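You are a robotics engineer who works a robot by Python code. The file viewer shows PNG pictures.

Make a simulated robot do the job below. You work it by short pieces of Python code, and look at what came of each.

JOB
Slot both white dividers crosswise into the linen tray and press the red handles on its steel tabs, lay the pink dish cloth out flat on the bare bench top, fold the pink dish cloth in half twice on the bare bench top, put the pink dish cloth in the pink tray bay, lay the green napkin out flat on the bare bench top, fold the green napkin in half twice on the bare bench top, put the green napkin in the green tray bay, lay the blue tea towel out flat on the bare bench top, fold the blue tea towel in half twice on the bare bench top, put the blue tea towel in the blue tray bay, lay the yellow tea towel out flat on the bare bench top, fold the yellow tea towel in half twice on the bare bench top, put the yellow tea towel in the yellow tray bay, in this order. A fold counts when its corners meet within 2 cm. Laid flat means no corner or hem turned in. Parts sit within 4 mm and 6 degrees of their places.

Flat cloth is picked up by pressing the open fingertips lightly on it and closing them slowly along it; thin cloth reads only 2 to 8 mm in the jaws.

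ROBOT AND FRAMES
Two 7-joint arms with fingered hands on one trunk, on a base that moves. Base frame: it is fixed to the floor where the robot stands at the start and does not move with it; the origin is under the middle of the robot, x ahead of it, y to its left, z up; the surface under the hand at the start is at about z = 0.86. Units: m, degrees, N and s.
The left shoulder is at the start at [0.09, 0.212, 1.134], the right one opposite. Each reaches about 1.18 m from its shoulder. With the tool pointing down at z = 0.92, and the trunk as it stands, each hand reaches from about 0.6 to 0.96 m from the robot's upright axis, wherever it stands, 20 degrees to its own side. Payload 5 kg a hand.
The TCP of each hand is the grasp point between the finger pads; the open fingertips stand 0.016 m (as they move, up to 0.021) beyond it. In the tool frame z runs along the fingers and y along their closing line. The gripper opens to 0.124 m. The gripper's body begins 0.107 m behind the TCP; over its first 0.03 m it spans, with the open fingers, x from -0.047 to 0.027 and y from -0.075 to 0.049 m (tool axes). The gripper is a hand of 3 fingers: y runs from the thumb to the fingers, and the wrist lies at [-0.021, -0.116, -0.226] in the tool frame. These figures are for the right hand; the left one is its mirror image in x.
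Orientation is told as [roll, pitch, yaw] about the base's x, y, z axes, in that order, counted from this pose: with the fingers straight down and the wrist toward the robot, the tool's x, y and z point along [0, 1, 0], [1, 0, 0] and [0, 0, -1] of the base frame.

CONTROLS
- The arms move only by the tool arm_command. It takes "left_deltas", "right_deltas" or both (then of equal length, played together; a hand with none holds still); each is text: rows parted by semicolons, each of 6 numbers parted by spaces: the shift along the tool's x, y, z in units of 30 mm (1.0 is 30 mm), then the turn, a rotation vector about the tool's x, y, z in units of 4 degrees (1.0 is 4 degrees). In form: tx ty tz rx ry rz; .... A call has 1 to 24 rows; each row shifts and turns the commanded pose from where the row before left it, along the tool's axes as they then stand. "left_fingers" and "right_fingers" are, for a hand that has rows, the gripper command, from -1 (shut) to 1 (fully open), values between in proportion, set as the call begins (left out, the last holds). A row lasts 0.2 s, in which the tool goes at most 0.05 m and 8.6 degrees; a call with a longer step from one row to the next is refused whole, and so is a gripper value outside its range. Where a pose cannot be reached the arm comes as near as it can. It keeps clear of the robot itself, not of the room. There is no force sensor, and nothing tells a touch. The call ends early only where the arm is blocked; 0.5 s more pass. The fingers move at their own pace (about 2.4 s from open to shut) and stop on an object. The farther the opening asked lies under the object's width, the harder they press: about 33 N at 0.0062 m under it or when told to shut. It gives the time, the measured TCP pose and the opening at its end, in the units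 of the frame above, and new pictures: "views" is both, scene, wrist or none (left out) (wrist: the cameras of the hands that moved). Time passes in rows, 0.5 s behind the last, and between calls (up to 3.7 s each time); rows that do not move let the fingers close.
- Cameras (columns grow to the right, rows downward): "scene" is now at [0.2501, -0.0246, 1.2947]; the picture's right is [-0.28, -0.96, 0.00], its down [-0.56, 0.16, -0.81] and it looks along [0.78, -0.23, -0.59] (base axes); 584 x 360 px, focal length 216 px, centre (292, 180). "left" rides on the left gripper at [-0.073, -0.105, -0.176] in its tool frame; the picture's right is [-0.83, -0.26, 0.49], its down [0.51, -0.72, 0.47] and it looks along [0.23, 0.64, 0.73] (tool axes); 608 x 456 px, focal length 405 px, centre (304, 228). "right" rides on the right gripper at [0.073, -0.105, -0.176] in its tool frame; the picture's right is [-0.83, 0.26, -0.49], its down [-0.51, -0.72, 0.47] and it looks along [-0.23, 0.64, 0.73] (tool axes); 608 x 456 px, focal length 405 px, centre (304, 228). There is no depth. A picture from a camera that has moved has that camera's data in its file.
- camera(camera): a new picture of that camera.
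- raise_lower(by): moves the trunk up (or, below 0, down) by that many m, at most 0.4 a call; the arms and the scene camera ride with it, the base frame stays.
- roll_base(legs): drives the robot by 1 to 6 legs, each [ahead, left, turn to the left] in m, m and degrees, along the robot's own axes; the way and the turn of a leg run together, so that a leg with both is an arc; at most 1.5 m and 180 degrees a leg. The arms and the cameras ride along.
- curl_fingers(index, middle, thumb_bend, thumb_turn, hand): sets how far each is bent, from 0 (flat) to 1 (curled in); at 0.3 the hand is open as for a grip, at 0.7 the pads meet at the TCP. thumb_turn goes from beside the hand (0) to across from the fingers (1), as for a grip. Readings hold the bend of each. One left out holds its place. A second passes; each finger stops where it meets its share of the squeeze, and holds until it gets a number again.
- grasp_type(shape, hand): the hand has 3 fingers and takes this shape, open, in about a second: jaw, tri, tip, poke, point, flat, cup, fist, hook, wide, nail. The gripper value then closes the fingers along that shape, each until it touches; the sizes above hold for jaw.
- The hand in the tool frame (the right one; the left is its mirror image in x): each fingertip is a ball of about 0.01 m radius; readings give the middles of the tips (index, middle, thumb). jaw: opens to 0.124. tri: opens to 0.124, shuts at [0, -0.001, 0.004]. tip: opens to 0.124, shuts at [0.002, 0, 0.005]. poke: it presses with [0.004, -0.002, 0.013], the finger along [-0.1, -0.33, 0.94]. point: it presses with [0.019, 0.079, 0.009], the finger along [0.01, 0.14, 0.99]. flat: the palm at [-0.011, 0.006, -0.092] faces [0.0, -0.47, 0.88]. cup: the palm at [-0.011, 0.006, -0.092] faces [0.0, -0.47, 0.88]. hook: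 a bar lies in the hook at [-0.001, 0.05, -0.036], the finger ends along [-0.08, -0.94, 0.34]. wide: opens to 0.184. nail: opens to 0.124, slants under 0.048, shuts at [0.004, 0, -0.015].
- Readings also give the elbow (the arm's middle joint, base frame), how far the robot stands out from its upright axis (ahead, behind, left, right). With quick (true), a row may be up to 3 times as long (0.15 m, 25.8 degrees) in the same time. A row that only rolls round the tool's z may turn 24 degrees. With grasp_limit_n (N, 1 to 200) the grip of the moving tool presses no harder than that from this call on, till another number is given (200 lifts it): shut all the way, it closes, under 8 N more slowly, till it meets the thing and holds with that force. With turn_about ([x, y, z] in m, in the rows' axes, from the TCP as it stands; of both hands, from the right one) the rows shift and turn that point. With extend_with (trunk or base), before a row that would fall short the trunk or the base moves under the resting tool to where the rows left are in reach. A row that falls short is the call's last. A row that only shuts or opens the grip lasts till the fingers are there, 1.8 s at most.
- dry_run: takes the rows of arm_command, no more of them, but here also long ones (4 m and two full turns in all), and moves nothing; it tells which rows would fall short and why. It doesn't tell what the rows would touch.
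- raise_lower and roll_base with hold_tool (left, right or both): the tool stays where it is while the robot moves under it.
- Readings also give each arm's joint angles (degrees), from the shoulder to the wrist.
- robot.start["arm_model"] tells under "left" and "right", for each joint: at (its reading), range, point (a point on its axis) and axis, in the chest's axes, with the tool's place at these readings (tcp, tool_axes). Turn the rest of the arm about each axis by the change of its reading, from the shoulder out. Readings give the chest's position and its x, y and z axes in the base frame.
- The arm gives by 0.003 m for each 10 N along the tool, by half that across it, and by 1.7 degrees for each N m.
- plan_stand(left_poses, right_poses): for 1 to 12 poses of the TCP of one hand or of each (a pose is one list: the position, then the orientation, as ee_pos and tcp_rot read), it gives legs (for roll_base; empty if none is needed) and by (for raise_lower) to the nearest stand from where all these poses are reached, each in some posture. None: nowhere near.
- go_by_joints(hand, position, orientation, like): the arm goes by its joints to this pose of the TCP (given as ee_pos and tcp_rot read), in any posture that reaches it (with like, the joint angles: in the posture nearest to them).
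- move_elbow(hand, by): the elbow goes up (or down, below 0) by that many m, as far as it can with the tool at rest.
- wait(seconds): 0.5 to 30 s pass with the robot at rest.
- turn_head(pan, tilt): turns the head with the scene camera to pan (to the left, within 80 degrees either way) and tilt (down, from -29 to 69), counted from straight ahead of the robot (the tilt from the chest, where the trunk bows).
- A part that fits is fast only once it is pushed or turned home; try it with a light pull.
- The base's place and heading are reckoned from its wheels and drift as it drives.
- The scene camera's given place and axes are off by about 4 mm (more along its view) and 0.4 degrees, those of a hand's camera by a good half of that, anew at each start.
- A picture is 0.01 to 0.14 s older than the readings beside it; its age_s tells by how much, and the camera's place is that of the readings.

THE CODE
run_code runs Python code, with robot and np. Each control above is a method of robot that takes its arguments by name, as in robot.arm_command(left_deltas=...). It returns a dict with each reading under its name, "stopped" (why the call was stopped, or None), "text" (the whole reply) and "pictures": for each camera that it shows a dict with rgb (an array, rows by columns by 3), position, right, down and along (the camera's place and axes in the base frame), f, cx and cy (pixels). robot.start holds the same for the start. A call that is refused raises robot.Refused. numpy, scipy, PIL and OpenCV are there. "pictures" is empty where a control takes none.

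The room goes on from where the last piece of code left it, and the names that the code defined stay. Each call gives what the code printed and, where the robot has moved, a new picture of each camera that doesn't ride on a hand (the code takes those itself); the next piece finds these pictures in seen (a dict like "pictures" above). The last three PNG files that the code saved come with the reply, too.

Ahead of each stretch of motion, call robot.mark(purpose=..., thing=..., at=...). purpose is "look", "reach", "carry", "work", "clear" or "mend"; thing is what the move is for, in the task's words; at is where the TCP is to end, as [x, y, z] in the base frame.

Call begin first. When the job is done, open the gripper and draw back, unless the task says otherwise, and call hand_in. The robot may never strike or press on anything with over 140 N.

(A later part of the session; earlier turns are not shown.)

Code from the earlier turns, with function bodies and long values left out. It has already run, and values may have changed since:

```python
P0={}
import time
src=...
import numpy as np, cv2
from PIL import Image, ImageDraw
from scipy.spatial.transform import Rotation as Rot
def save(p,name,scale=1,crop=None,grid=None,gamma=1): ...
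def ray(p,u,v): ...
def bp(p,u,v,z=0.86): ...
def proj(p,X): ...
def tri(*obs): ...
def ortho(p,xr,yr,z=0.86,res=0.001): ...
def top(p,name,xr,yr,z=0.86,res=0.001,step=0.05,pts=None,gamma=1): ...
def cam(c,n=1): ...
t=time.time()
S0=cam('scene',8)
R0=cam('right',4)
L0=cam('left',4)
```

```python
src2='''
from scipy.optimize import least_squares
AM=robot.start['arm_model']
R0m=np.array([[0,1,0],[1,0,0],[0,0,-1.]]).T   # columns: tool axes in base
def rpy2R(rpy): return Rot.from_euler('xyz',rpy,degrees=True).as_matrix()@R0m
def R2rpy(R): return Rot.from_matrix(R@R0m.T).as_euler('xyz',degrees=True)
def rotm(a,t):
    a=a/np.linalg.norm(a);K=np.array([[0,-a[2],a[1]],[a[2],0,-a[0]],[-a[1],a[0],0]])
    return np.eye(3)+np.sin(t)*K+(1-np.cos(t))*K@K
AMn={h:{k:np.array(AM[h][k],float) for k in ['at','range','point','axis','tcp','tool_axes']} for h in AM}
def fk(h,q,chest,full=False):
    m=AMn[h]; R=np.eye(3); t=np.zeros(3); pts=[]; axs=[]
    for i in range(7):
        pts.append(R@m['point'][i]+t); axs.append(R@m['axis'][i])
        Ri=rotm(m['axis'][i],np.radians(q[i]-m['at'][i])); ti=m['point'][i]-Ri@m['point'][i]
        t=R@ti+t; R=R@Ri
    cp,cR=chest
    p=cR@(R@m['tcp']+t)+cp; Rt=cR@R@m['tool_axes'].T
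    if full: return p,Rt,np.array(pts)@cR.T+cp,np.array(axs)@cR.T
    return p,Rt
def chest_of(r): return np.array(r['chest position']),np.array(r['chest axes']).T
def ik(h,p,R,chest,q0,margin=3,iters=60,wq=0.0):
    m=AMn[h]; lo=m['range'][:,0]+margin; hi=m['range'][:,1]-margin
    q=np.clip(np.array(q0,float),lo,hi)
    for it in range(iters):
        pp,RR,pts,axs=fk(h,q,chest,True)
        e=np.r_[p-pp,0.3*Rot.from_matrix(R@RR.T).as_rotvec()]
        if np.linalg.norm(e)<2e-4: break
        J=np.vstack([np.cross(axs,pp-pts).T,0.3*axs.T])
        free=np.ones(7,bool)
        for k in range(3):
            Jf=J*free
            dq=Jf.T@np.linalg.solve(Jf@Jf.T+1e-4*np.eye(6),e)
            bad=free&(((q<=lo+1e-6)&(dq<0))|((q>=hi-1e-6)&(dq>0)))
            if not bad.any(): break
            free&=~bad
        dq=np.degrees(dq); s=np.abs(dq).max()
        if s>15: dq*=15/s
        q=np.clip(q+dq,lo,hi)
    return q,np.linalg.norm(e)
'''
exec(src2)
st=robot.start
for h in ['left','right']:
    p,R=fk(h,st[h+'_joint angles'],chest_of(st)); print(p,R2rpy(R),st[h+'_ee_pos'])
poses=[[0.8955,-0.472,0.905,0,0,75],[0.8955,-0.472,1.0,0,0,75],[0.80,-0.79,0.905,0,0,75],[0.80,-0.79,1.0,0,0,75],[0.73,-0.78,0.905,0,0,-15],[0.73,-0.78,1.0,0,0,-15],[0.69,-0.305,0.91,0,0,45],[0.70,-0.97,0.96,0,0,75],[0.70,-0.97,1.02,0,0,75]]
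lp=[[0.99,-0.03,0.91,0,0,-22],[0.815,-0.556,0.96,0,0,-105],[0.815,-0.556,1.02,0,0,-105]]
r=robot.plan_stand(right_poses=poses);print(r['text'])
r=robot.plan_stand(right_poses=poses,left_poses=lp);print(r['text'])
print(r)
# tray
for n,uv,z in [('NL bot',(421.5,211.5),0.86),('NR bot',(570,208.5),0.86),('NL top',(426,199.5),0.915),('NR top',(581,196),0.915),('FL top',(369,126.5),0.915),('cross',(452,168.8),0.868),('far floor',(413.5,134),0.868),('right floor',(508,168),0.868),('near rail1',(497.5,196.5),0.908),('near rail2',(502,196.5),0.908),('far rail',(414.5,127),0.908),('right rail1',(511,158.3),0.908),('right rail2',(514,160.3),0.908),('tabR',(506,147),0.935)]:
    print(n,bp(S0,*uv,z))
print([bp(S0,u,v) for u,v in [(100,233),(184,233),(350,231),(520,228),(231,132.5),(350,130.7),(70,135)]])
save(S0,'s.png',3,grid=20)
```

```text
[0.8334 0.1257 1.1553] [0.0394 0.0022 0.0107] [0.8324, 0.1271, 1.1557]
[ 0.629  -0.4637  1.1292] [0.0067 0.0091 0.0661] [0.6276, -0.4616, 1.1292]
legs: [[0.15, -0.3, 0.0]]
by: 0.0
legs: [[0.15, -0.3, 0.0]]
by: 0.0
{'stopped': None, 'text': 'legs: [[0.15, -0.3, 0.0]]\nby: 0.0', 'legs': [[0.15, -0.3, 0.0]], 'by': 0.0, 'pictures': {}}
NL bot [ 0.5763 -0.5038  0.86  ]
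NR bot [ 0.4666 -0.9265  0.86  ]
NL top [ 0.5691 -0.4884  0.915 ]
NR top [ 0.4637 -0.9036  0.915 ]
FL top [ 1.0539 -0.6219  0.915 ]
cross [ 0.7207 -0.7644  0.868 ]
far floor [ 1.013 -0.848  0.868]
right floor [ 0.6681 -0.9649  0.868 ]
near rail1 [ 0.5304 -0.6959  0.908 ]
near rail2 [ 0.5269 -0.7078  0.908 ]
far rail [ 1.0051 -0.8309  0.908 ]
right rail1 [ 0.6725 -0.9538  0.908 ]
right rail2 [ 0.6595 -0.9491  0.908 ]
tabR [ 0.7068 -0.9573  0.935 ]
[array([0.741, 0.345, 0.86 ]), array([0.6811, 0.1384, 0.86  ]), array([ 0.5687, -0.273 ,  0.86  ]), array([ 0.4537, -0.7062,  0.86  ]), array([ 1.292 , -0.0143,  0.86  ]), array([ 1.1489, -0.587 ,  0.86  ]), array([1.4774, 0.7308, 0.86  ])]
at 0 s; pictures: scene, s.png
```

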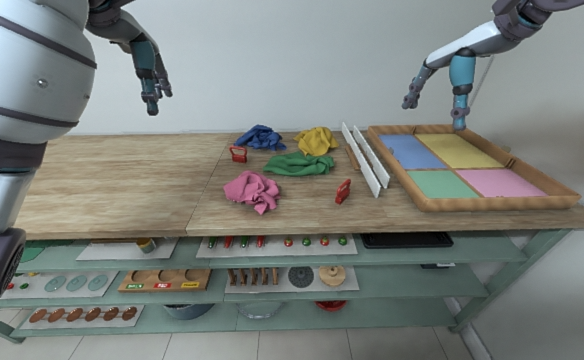

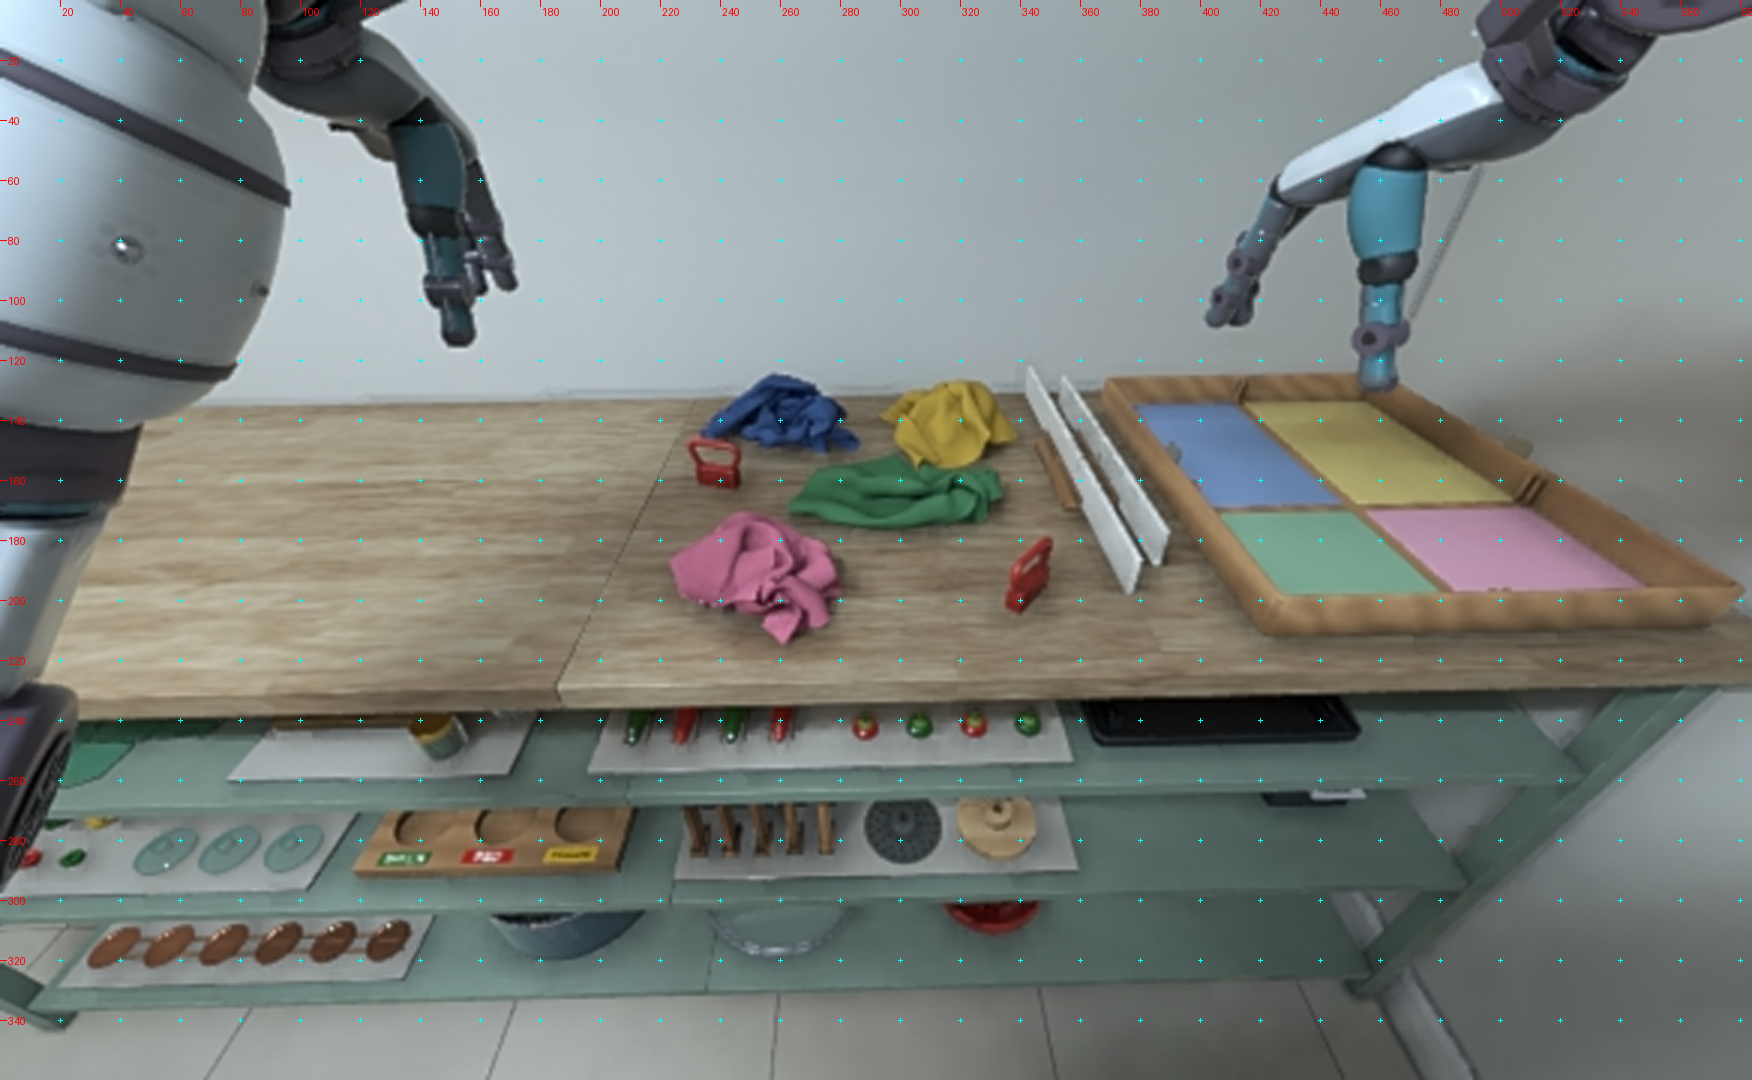

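```python
TH=np.radians(-15.0)
RB=rotm(np.array([0,0,1.]),TH)
def W(a,b,z=0.86): return RB@np.array([a,b,z])
def Bc(p): return RB.T@np.asarray(p,float)
for uv in [(467,340),(478,357),(456,322)]: print('floor',Bc(bp(S0,*uv,0.0)))
for uv in [(452,330),(14,341)]: print('leg',Bc(bp(S0,*uv,0.0)))
for uv in [(495,56),(471,104)]:
    d=RB.T@ray(S0,*uv);o=Bc(S0['position']);print('corner',o+d*(1.26-o[0])/d[0])
print(Bc(S0['position']),Bc(st['right_elbow']))
ch=chest_of(st)
rng=np.random.default_rng(0)
def best_ik(h,p,R,ch,n=8,q0=None):
    m=AMn[h];out=[]
    for i in range(n):
        qq=(m['at'] if q0 is None else q0) if i==0 else m['range'][:,0]+rng.random(7)*(m['range'][:,1]-m['range'][:,0])
        q,e=ik(h,p,R,ch,qq,iters=40)
        if e<1e-3: out.append(q)
    return out
t=time.time()
for yaw in [0,45,90]:
    print('yaw',yaw)
    for x in np.arange(1.0,0.35,-0.1):
        print('%.1f'%x,' '.join(str(len(best_ik('right',np.array([x,y,0.90]),rpy2R([0,0,yaw]),ch,n=5))) for y in np.arange(0.4,-0.7,-0.1)))
print(time.time()-t)
```

```text
floor [ 0.6397 -0.8508  0.    ]
floor [ 0.5709 -0.8571  0.    ]
floor [ 0.7211 -0.8468  0.    ]
leg [ 0.6847 -0.8023  0.    ]
leg [0.6819 1.4318 0.    ]
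corner [ 1.26   -0.823   1.1848]
corner [ 1.26   -0.8186  0.9886]
[0.2479 0.041  1.2947] [ 0.2903 -0.616   1.2705]
yaw 0
1.0 0 0 0 1 2 1 1 2 5 2 4
0.9 0 2 2 1 2 3 3 3 5 2 4
0.8 2 2 1 2 2 3 4 2 3 3 5
0.7 1 0 1 1 1 2 4 2 4 4 4
0.6 0 1 0 1 1 1 3 4 3 5 5
0.5 1 0 0 1 0 0 0 0 0 3 4
0.4 0 2 0 0 0 0 0 0 0 0 3
yaw 45
1.0 0 0 2 2 0 0 1 4 5 0 0
0.9 0 0 1 3 2 4 4 2 4 3 3
0.8 2 3 2 1 5 2 3 3 3 4 4
0.7 1 0 3 0 5 4 3 4 3 4 4
0.6 0 0 2 1 5 1 4 4 4 3 4
0.5 1 1 1 1 0 0 0 3 4 4 4
0.4 1 1 0 0 0 0 0 0 0 3 4
yaw 90
1.0 0 0 0 0 0 0 0 0 0 0 0
0.9 0 0 2 0 0 2 2 3 4 1 0
0.8 2 1 0 0 1 3 2 3 4 5 4
0.7 2 1 1 2 4 4 3 4 5 4 4
0.6 4 1 2 2 4 3 5 3 3 5 4
0.5 0 2 1 0 4 2 2 3 4 3 3
0.4 2 3 1 2 0 0 0 2 4 3 3
18.889705181121826
at 0 s; pictures: none, as the robot has not moved
```

```python
def chest_at(a0,b0,phi,ch=ch,dz=0):
    Rz=rotm(np.array([0,0,1.]),np.radians(phi))
    return Rz@ch[0]+np.array([a0,b0,dz]),Rz@ch[1]
def sols(h,p,yaw,c,n=25,pitch=0,roll=0):
    out=[]
    for q in best_ik(h,np.array(p),rpy2R([roll,pitch,yaw]),c,n=n):
        pts=fk(h,q,c,True)[2]; out.append(np.r_[pts[3],q])
    out=np.array(out)
    return out[np.argsort(out[:,2])] if len(out) else out
for stand in [(0.12,-0.08,0),(0.15,0.0,-15)]:
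    c=chest_at(*stand);print('stand',stand)
    for nme,p,yaw in [('graspA',(0.987,-0.223,0.905),90),('placeA',(0.93,-0.541,0.905),90),('liftA',(0.93,-0.541,0.98),90),('placeB',(0.894,-0.541,0.905),0)]:
        o=sols('right',p,yaw,c); print(nme,len(o))
        for r_ in o[::max(1,len(o)//5)]: print('   ',np.round(r_[:3],2),np.round(r_[3:]))
```

```text
stand (0.12, -0.08, 0)
graspA 16
    [ 0.63 -0.38  0.91] [  91.   12.  -13.   69.   60. -112.  -62.]
    [ 0.62 -0.54  1.07] [113.  35. -70.  69. 108. -79. -59.]
    [ 0.62 -0.55  1.17] [-51. 144.  79.  69. 130. -67. -66.]
    [ 0.62 -0.55  1.17] [-51. 144.  79.  69. -49.  67. 114.]
    [ 0.62 -0.53  1.22] [ 138.   34. -116.   69.  144.  -61.  -72.]
    [ 0.62 -0.5   1.27] [ 146.   29. -133.   69.  161.  -57.  -81.]
placeA 14
    [ 0.54 -0.6   0.97] [  92.   42.  -21.   62.   84. -112.  -78.]
    [ 0.52 -0.65  1.04] [103.  52. -52.  62. 106. -98. -79.]
    [ 0.69 -0.31  1.19] [132.  -3. 105.  62.  96. 112.  35.]
    [ 0.52 -0.65  1.22] [ 144.   52. -129.   62.  -30.   77.   85.]
    [ 0.52 -0.64  1.24] [-33. 130.  43.  62. -24.  75.  82.]
    [ 0.65 -0.38  1.3 ] [148.   7. 138.  62.  64.  92.  38.]
    [ 0.64 -0.4   1.32] [150.  10. 144.  62.  58.  89.  40.]
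liftA 16
    [ 0.55 -0.62  1.03] [ 101.   45.  -30.   61.   92. -112.  -74.]
    [ 0.51 -0.67  1.14] [124.  55. -80.  61. 122. -94. -80.]
    [ 0.68 -0.31  1.26] [ 140.   -1.  110.   61.  -92. -112. -143.]
    [ 0.67 -0.31  1.26] [ 140.   -1.  110.   61.  -92. -112. -143.]
    [ 0.52 -0.63  1.29] [ 156.   47. -144.   61.  -19.   79.   82.]
    [ 0.54 -0.57  1.35] [-18. 144.  10.  61.   5.  78.  69.]
placeB 22
    [ 0.5  -0.47  0.8 ] [  70.   20.   17.  103. -160.  108.  169.]
    [ 0.64 -0.18  0.96] [100. -18.  62. 103. 145. 101. 116.]
    [ 0.38 -0.72  1.01] [  80.   66.  -35.  103. -119.   74. -153.]
    [ 0.38 -0.74  1.17] [ -38.  107.   68.  103. -107.   53. -143.]
    [ 0.4  -0.7   1.32] [ -4. 121.  19. 103.  83. -32.  43.]
    [ 0.46 -0.58  1.43] [ -0. 144.  -4. 103. 108.  -7.  37.]
stand (0.15, 0.0, -15)
graspA 7
    [ 0.61 -0.34  0.94] [  96.    1.  -18.   60.   60. -112.  -69.]
    [ 0.6  -0.37  0.95] [  98.    5.  -26.   60.   68. -108.  -67.]
    [ 0.6  -0.38  0.96] [  98.    6.  -28.   60. -110.  107.  113.]
    [ 0.6  -0.41  0.97] [ 101.   10.  -37.   60.   79. -102.  -65.]
    [ 0.59 -0.48  1.15] [126.  21. -96.  60. -51.  74. 108.]
    [ 0.59 -0.48  1.16] [127.  21. -98.  60. 132. -73. -73.]
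    [ 0.6  -0.45  1.25] [ 141.   16. -127.   60.  161.  -64.  -86.]
placeA 14
    [ 0.54 -0.53  1.03] [ 106.   27.  -35.   44.   83. -111.  -90.]
    [ 0.53 -0.54  1.04] [ 108.   29.  -42.   44.   89. -109.  -90.]
    [ 0.53 -0.55  1.04] [ 108.   30.  -45.   44.   91. -108.  -90.]
    [ 0.52 -0.57  1.16] [ 128.   35. -102.   44.  136.  -91.  -97.]
    [ 0.52 -0.57  1.18] [ 132.   34. -114.   44.  -34.   88.   79.]
    [ 0.65 -0.34  1.2 ] [ 133.   -5.  116.   44.  -91. -108. -138.]
    [ 0.53 -0.55  1.22] [ 138.   31. -132.   44.  161.  -85. -106.]
liftA 6
    [ 0.52 -0.57  1.13] [ 122.   34.  -70.   43.  113. -103.  -89.]
    [ 0.52 -0.57  1.17] [129.  35. -90.  43. -52.  98.  88.]
    [ 0.64 -0.34  1.23] [ 137.   -5.  115.   43.  -92. -112. -135.]
    [ 0.64 -0.35  1.24] [ 138.   -4.  116.   43.  -93. -112. -135.]
    [ 0.62 -0.38  1.28] [ 145.    1.  140.   43. -115. -102. -133.]
    [ 0.61 -0.38  1.28] [146.   2. 144.  43.  61. 101.  48.]
placeB 17
    [ 0.47 -0.46  0.83] [  77.   18.    2.   94. -153.  102.  169.]
    [ 0.6  -0.22  0.9 ] [ 91. -16.  42.  94. 161. 104. 128.]
    [ 0.61 -0.21  0.92] [  94.  -19.   47.   94.  -24. -103.  -56.]
    [ 0.35 -0.68  1.12] [119.  59. -84.  94.  74. -57.  24.]
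    [ 0.38 -0.62  1.32] [-19. 134.  33.  94.  98. -28.  27.]
    [ 0.41 -0.57  1.38] [ -13.  144.   18.   94.  -62.   16. -163.]
at 0 s; pictures: none, as the robot has not moved
```

```python
src3='''
ST={'r':None}
CMD={}
CAL={c:np.zeros(6) for c in ['scene','left','right']}
LOG=[]
def Ry(yaw,pitch=0,roll=0): return rpy2R([roll,pitch,yaw])   # in bench axes
def upd(r):
    if 'left_ee_pos' in r: ST['r']=r
    return r
def pose(h,r=None):
    r=r or ST['r']; return RB.T@np.array(r[h+'_ee_pos']),RB.T@rpy2R(r[h+'_tcp_rot'])
def chestB(r=None):
    c=chest_of(r or ST['r']); return RB.T@c[0],RB.T@c[1]
def baseB(r=None):
    x,y,hd=(r or ST['r'])['robot x, y, heading']; p=RB.T@np.array([x,y,0]); return np.array([p[0],p[1],hd-np.degrees(TH)])
def show(r=None):
    r=r or ST['r']
    print('t',r['clock'],'stopped:',r['stopped'],'base',np.round(baseB(r),4),'chest z',r['chest position'][2])
    for h in ['left','right']:
        p,R=pose(h,r)
        print(' ',h,np.round(p,4),np.round(R2rpy(R),1),'open',r[h+'_opening'],'elb',np.round(Bc(r[h+'_elbow']),2),'q',np.round(r[h+'_joint angles']).astype(int), 'err',np.round((p-CMD[h][0])*1000,1) if h in CMD else '')
def sync(hs=('left','right')):
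    for h in hs: CMD[h]=pose(h)
def recal(p):
    raw=p['raw']; c=CAL[p['cam']]
    Rc=raw[1]@Rot.from_rotvec(c[3:]).as_matrix()
    p['position']=raw[0]+raw[1]@c[:3]; p['right'],p['down'],p['along']=Rc.T
    return p
def toB(p,c):
    p=dict(p); p['cam']=c
    p['raw']=(RB.T@p['position'],RB.T@np.array([p['right'],p['down'],p['along']]).T)
    return recal(p)
PICS=[]
def cam(c,n=2):
    ps=[robot.camera(camera=c)['pictures'][c] for i in range(n)]
    p=toB(ps[-1],c); p['rgb']=np.mean([q['rgb'].astype(np.float32) for q in ps],0)
    p['state']=ST['r'] and {k:v for k,v in ST['r'].items() if k!='pictures'}
    p['id']=len(PICS); PICS.append(p)
    return p
def mark(purpose,thing,at): robot.mark(purpose=purpose,thing=thing,at=[float(round(x,4)) for x in RB@np.asarray(at,float)])
def slerp(R1,R2,t): return Rot.from_rotvec(Rot.from_matrix(R2@R1.T).as_rotvec()*t).as_matrix()@R1
def dense(start,wps,blend=0.04):
    P=[start]+[(np.asarray(p,float),R) for p,R in wps]
    def lerp(A,B,t): return (A[0]+(B[0]-A[0])*t,slerp(A[1],B[1],t))
    out=[P[0]]; cur=P[0]
    for i in range(1,len(P)):
        if i<len(P)-1 and blend>0:
            d1=np.linalg.norm(P[i][0]-P[i-1][0]);d2=np.linalg.norm(P[i+1][0]-P[i][0])
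            A=lerp(P[i],P[i-1],min(0.5,blend/max(d1,1e-6)));B=lerp(P[i],P[i+1],min(0.5,blend/max(d2,1e-6)))
            out+=[lerp(cur,A,t) for t in np.linspace(0,1,13)[1:]]
            out+=[lerp(lerp(A,P[i],t),lerp(P[i],B,t),t) for t in np.linspace(0,1,11)[1:]]
            cur=B
        else:
            out+=[lerp(cur,P[i],t) for t in np.linspace(0,1,13)[1:]]; cur=P[i]
    return out
def cost(D,v,w):
    c=[max(np.linalg.norm(b[0]-a[0])/v,np.degrees(Rot.from_matrix(b[1]@a[1].T).magnitude())/w) for a,b in zip(D[:-1],D[1:])]
    return np.r_[0,np.cumsum(c)]
def prof(total,ease=True,n=None):
    # step weights: slow first and last rows
    if n is None:
        n=1
        while True:
            wt=wts(n,ease)
            if wt.sum()>=total-1e-9: break
            n+=1
    wt=wts(n,ease); return np.cumsum(wt)/wt.sum()
def wts(n,ease):
    wt=np.ones(n)
    if ease and n>=3: wt[0]=0.55; wt[-1]=0.45
    if ease and n>=6: wt[1]=0.9; wt[-2]=0.8; wt[-1]=0.35
    return wt
def sample(D,s,f):
    out=[]
    for x in f*s[-1]:
        i=min(max(np.searchsorted(s,x-1e-12),1),len(s)-1); t=(x-s[i-1])/max(s[i]-s[i-1],1e-12); t=min(max(t,0),1)
        out.append((D[i-1][0]+(D[i][0]-D[i-1][0])*t,slerp(D[i-1][1],D[i][1],t)))
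    out[-1]=D[-1]
    return out
def rows_of(start,poses):
    rows=[];p,R=start
    for q,Q in poses:
        rows.append(np.r_[R.T@(q-p)/0.03,np.degrees(Rot.from_matrix(R.T@Q).as_rotvec())/4]); p,R=q,Q
    return '; '.join(' '.join('%.4f'%x for x in r) for r in rows)
def plan(left=None,right=None,v=0.045,w=8.0,blend=0.04,ease=True,n=None):
    H={h:x for h,x in (('left',left),('right',right)) if x is not None}
    D={h:dense(CMD[h],H[h],blend) for h in H}; S={h:cost(D[h],v,w) for h in H}
    f=prof(max(s[-1] for s in S.values()),ease,n)
    return {h:sample(D[h],S[h],f) for h in H}
def dry(PL):
    n=len(next(iter(PL.values()))); idx=np.unique(np.round(np.linspace(0,n-1,min(n,24))).astype(int))
    r=robot.dry_run(**{h+'_deltas':rows_of(CMD[h],[PL[h][i] for i in idx]) for h in PL}); return r
def play(PL,lf=None,rf=None,hold=0,quiet=False,**kw):
    PL={h:list(P)+[P[-1]]*hold for h,P in PL.items()}
    n=len(next(iter(PL.values()))); k=int(np.ceil(n/24)); cuts=np.round(np.linspace(0,n,k+1)).astype(int)
    for i0,i1 in zip(cuts[:-1],cuts[1:]):
        a={h+'_deltas':rows_of(CMD[h],PL[h][i0:i1]) for h in PL}
        if lf is not None and i0==0: a['left_fingers']=float(lf)
        if rf is not None and i0==0: a['right_fingers']=float(rf)
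        r=upd(robot.arm_command(**a,**kw))
        for h in PL: CMD[h]=PL[h][i1-1]
        if r['stopped']:
            print('STOPPED',r['text'][:700]); show(r); sync(list(PL)); return r
    if not quiet: show(r)
    return r
def go(left=None,right=None,lf=None,rf=None,v=0.045,w=8.0,blend=0.04,ease=True,n=None,hold=0,quiet=False,**kw):
    return play(plan(left,right,v,w,blend,ease,n),lf,rf,hold,quiet,**kw)
def grip(lf=None,rf=None,n=1,**kw):
    PL={h:[CMD[h]]*n for h,f in (('left',lf),('right',rf)) if f is not None}
    return play(PL,lf,rf,**kw)
def G(o): return float(np.clip(2*o/0.124-1,-1,1))
def leg_to(a,b,phi,frm=None):
    a0,b0,p0=baseB() if frm is None else frm; th=np.radians(phi-p0); c,s=np.cos(np.radians(p0)),np.sin(np.radians(p0))
    d=np.array([c*(a-a0)+s*(b-b0),-s*(a-a0)+c*(b-b0)])
    V=np.eye(2) if abs(th)<1e-6 else np.array([[np.sin(th),-(1-np.cos(th))],[1-np.cos(th),np.sin(th)]])/th
    l=np.linalg.solve(V,d); return [float(l[0]),float(l[1]),float(phi-p0)]
def drive(*stands,**kw):
    legs=[];frm=None
    for s in stands: legs.append(leg_to(*s,frm=frm)); frm=s
    r=upd(robot.roll_base(legs=legs,**kw)); sync(); show(r); return r
'''
exec(src3)
upd(robot.start); sync()
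for p,c in ((S0,'scene'),(R0,'right'),(L0,'left')):
    q=toB(p,c); q['state']={k:v for k,v in robot.start.items() if k!='pictures'}; q['id']=len(PICS); PICS.append(q)
S0,R0,L0=PICS
mark('reach','long white divider',(0.987,-0.223,0.905))
r=drive((0.15,0.0,-15))
print(r['text'])
S1=cam('scene',6);R1=cam('right',4);L1=cam('left',4)
save(S1,'s.png',3,grid=20);save(R1,'r.png',2.5,grid=20);save(L1,'l.png',2.5,grid=20)
```

```text
t 2.3 stopped: None base [  0.1483  -0.0009 -14.7   ] chest z 1.146
  left [ 0.9856 -0.0923  1.1565] [  0.   -0.1 -14.9] open 0.1239 elb [0.76 0.22 1.04] q [ 108   21  -32   95   39 -115   35] err [0. 0. 0.]
  right [ 0.6376 -0.61    1.1283] [  0.   -0.1 -14.8] open 0.1238 elb [ 0.09 -0.68  1.27] q [ 36 106  16 116  93 -67  32] err [0. 0. 0.]
clock: 2.3
left_ee_pos: [0.9281, -0.3442, 1.1565]
left_tcp_rot: [0.0, -0.1, -29.9]
left_opening: 0.1239
left_shape: jaw
left_bend: [0.3, 0.3, 0.3, 0.97]
left_fingertips: [[-0.0086, 0.071, 0.005], [0.0156, 0.0706, 0.0051], [0.0005, -0.0723, 0.0018]]
left_joint angles: [108.2, 21.2, -32.0, 94.8, 38.6, -115.1, 35.2]
left_elbow: [0.7926, 0.0123, 1.0409]
right_ee_pos: [0.458, -0.7542, 1.1283]
right_tcp_rot: [0.0, -0.1, -29.8]
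right_opening: 0.1238
right_shape: jaw
right_bend: [0.3, 0.3, 0.3, 0.97]
right_fingertips: [[0.0091, 0.0705, 0.0045], [-0.0155, 0.0722, 0.0055], [0.0, -0.0723, 0.0019]]
right_joint angles: [36.5, 105.5, 15.6, 116.1, 93.4, -66.9, 32.0]
right_elbow: [-0.0898, -0.6837, 1.2746]
trunk travel left (down, up): [-0.325, 0.239]
robot x, y, heading: [0.143, -0.0392, -29.7]
stands out: [0.928, 0.289, 0.457, 0.76]
chest position: [0.2061, -0.0767, 1.146]
chest axes: [[0.7213, -0.4123, -0.5565], [0.4965, 0.868, 0.0004], [0.4829, -0.2766, 0.8308]]
head pan, tilt: [-16.2, 35.9]
at 2 s; pictures: scene, s.png, r.png, l.png
```

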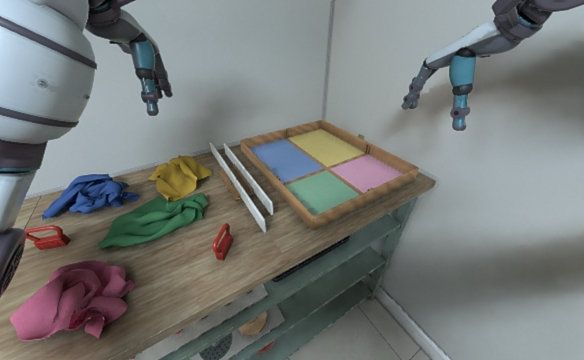

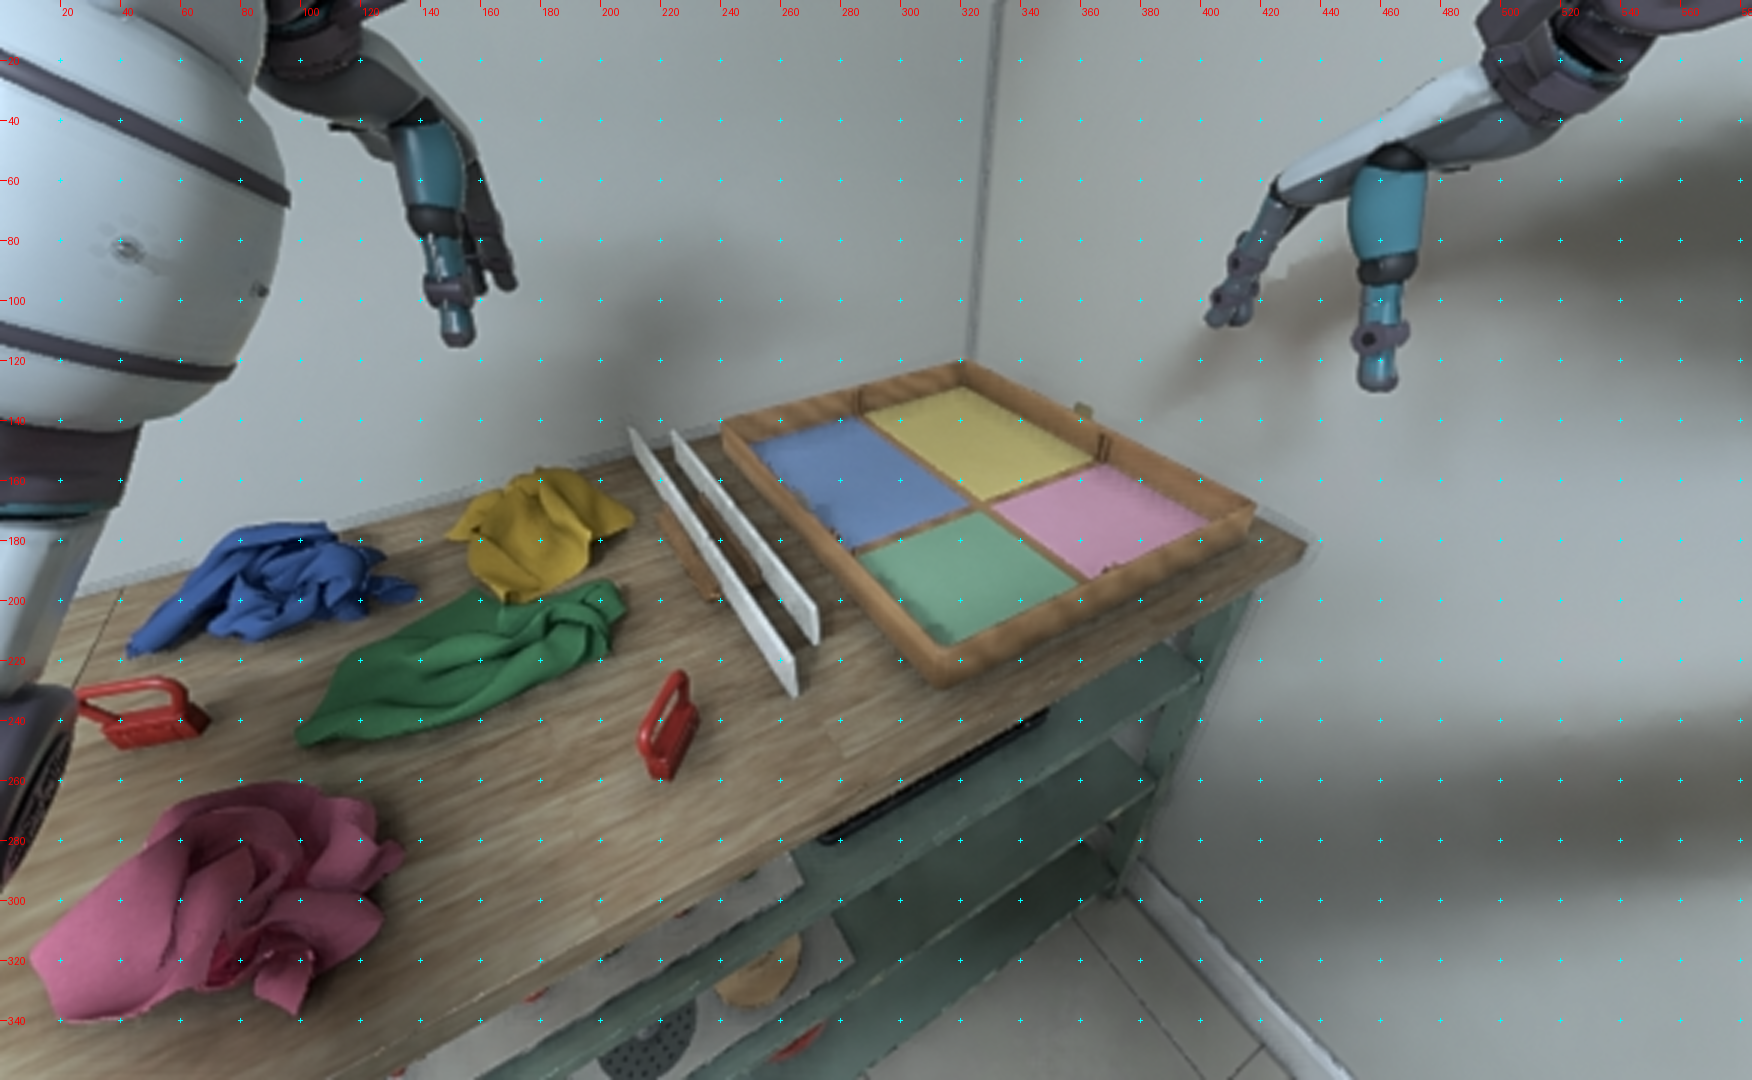

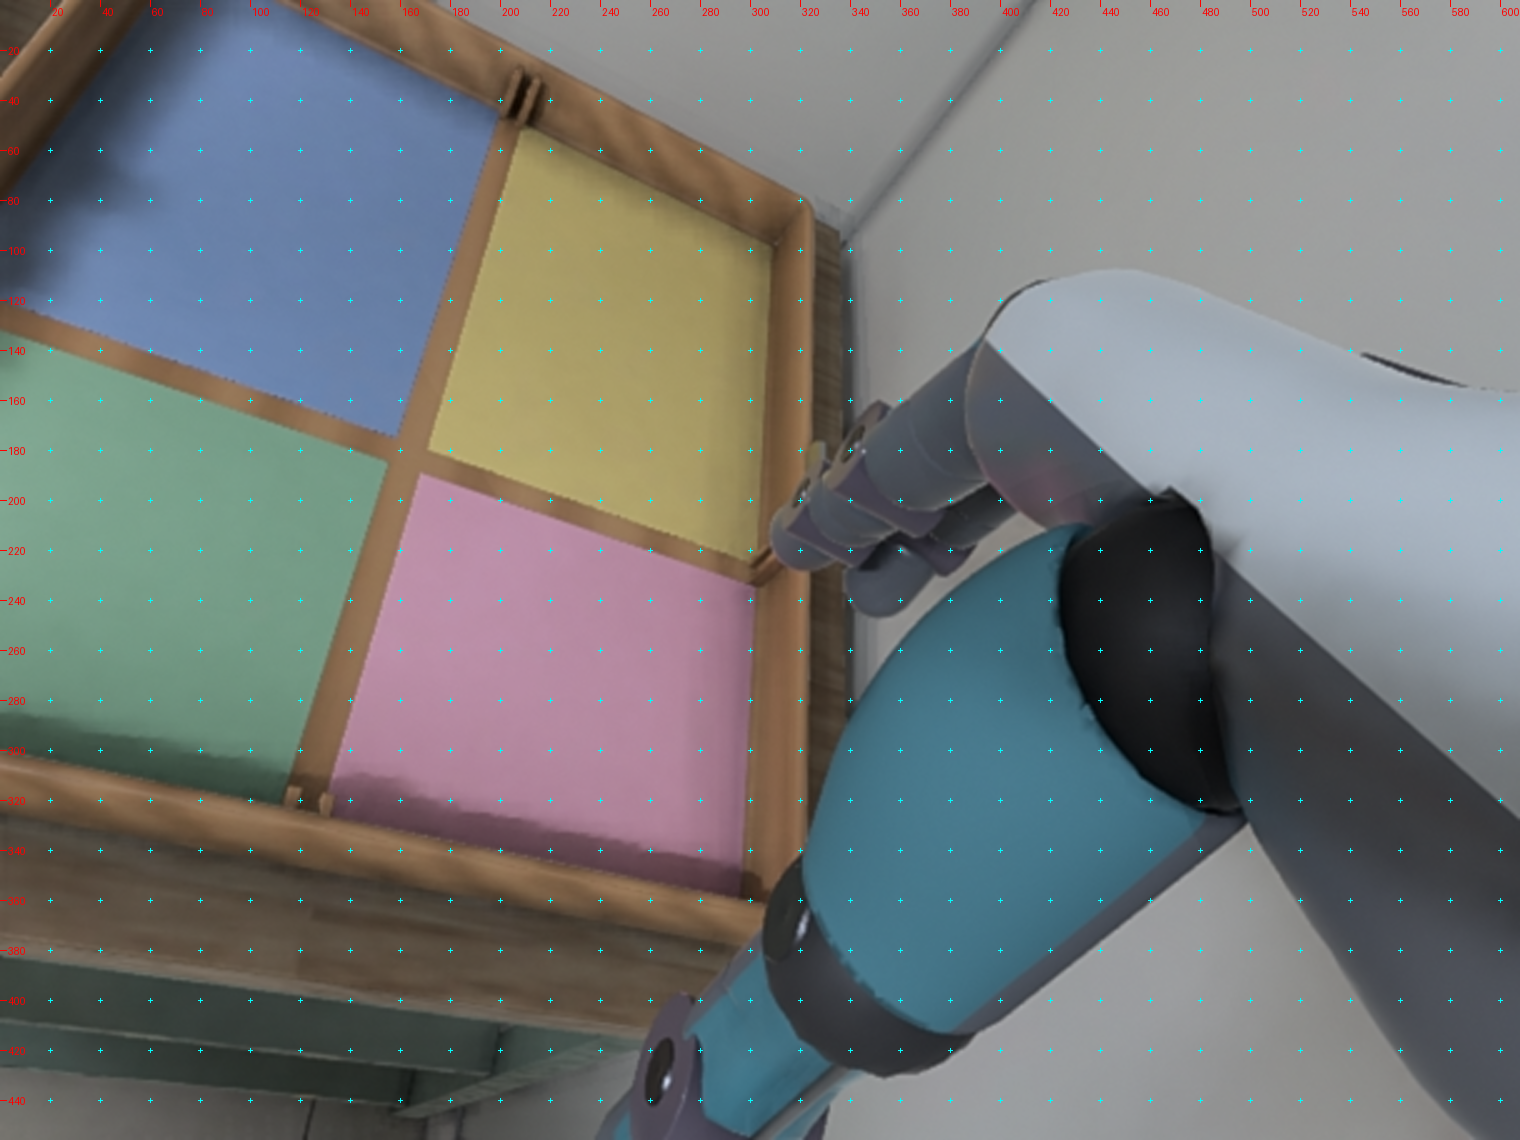

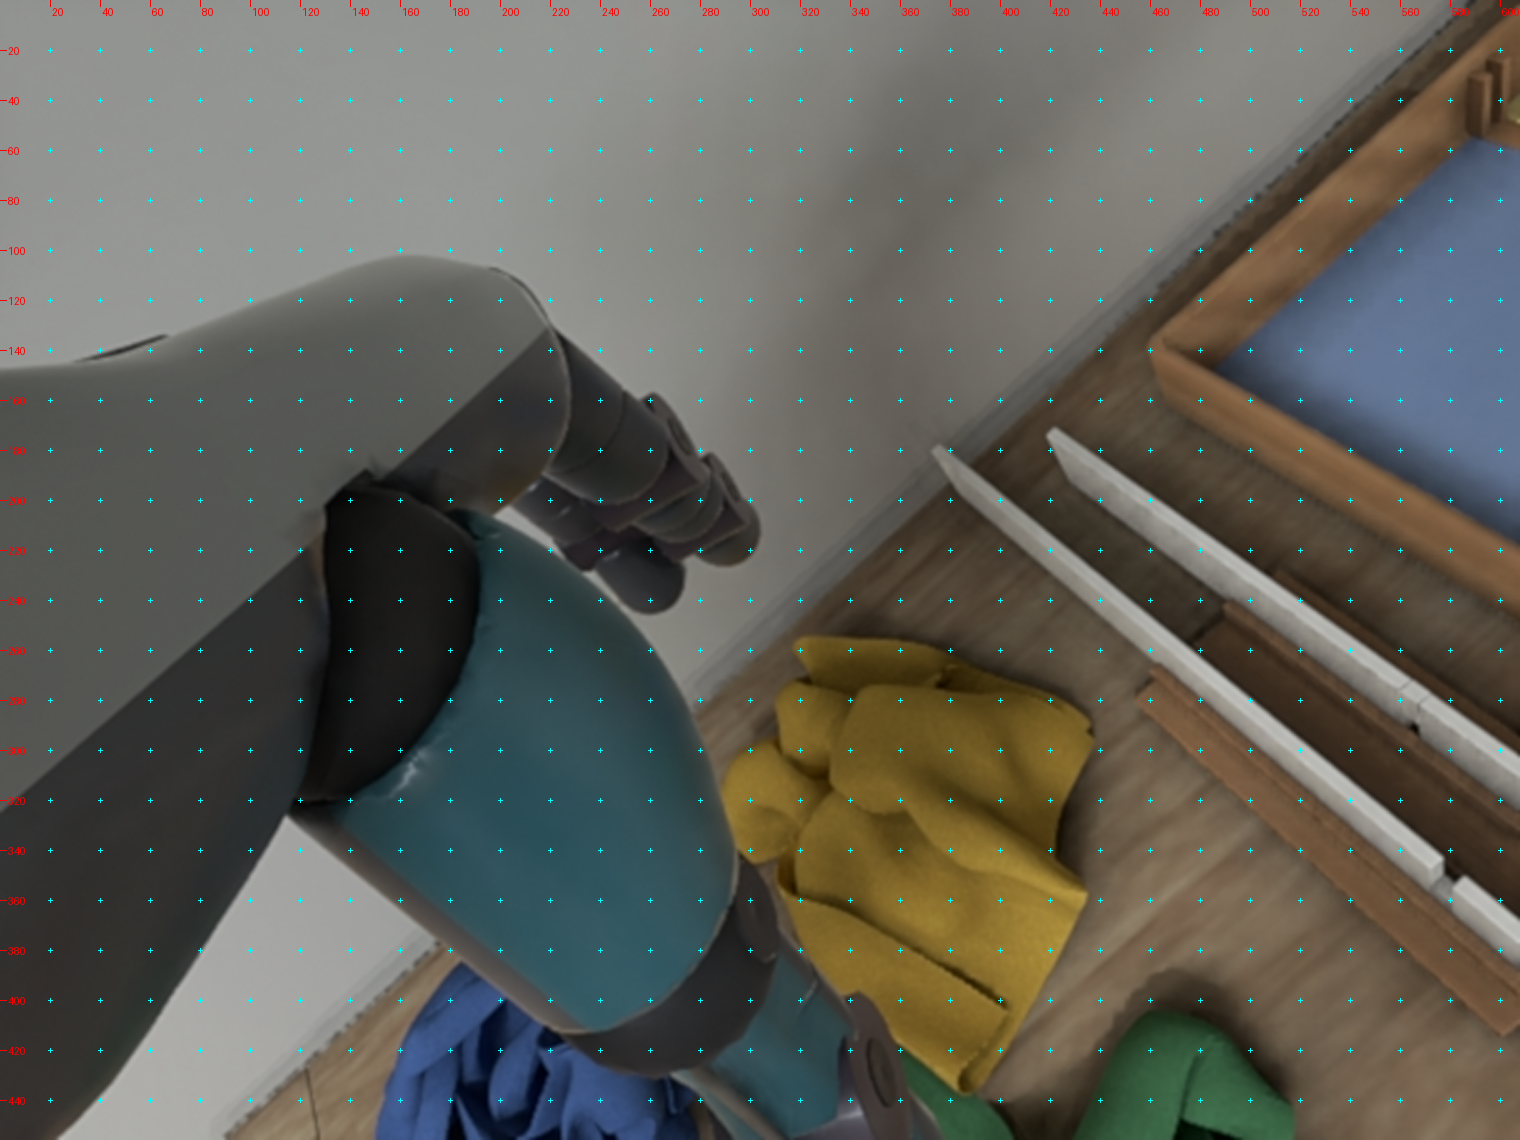

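```python
def tiles(items,name,scale=10,r=18,cols=4,gamma=1,marks=None):
    # items: (pic,u,v)
    ims=[]
    for k,it in enumerate(items):
        p,u,v=it[:3]; u0=int(round(u))-r; v0=int(round(v))-r
        a=np.pad(np.asarray(p['rgb'],np.float32),((100,100),(100,100),(0,0)))[v0+100:v0+100+2*r,u0+100:u0+100+2*r]
        a=cv2.resize(a,None,fx=scale,fy=scale,interpolation=cv2.INTER_CUBIC)
        hi=np.percentile(a,99.5); a=np.clip(a/max(hi,1),0,1)**gamma*255
        im=Image.fromarray(a.astype(np.uint8)); d=ImageDraw.Draw(im)
        g=5 if r<=20 else (10 if r<=45 else 20)
        for uu in range((u0//g+1)*g,u0+2*r,g):
            d.text(((uu-u0)*scale-8,0),str(uu),fill=(255,255,0))
            for vv in range((v0//g+1)*g,v0+2*r,g):
                X,Y=(uu-u0)*scale,(vv-v0)*scale; d.line([X-1,Y,X+1,Y],fill=(0,255,255)); d.line([X,Y-1,X,Y+1],fill=(0,255,255))
        for vv in range((v0//g+1)*g,v0+2*r,g): d.text((0,(vv-v0)*scale-5),str(vv),fill=(255,255,0))
        if marks:
            for mk in marks:
                mk=np.asarray(mk,float)
                if mk.ndim==1:
                    X,Y=(proj(p,mk)-[u0,v0])*scale; d.ellipse([X-3,Y-3,X+3,Y+3],outline=(255,0,0))
                else:
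                    if (((mk-p['position'])@p['along'])<0.02).any(): continue
                    d.line([tuple(x) for x in (proj(p,mk)-[u0,v0])*scale],fill=(255,0,255))
        d.text((2*r*scale-60,2*r*scale-12),'%s#%d'%(p['cam'],p['id']),fill=(255,255,255))
        ims.append(im)
    w=2*r*scale+4; rows=int(np.ceil(len(ims)/cols))
    out=Image.new('RGB',(w*min(cols,len(ims)),w*rows))
    for i,im in enumerate(ims): out.paste(im,((i%cols)*w,(i//cols)*w))
    out.save(name)
tiles([(R1,123,320),(R1,209,39),(R1,163,182),(R1,306,228),(L1,594,38),(L1,380,187),(L1,427,180),(L1,580,350),(L1,566,282),(R0,140,340),(R0,205,336),(R0,308,312)],'t.png',scale=12)
top(R1,'r.png',(0.62,1.25),(-0.82,-0.3),z=0.868,res=0.0005)
top(L1,'l.png',(0.88,1.3),(-0.6,0),z=0.912,res=0.0005)
```

```text
at 2 s; pictures: t.png, r.png, l.png
```

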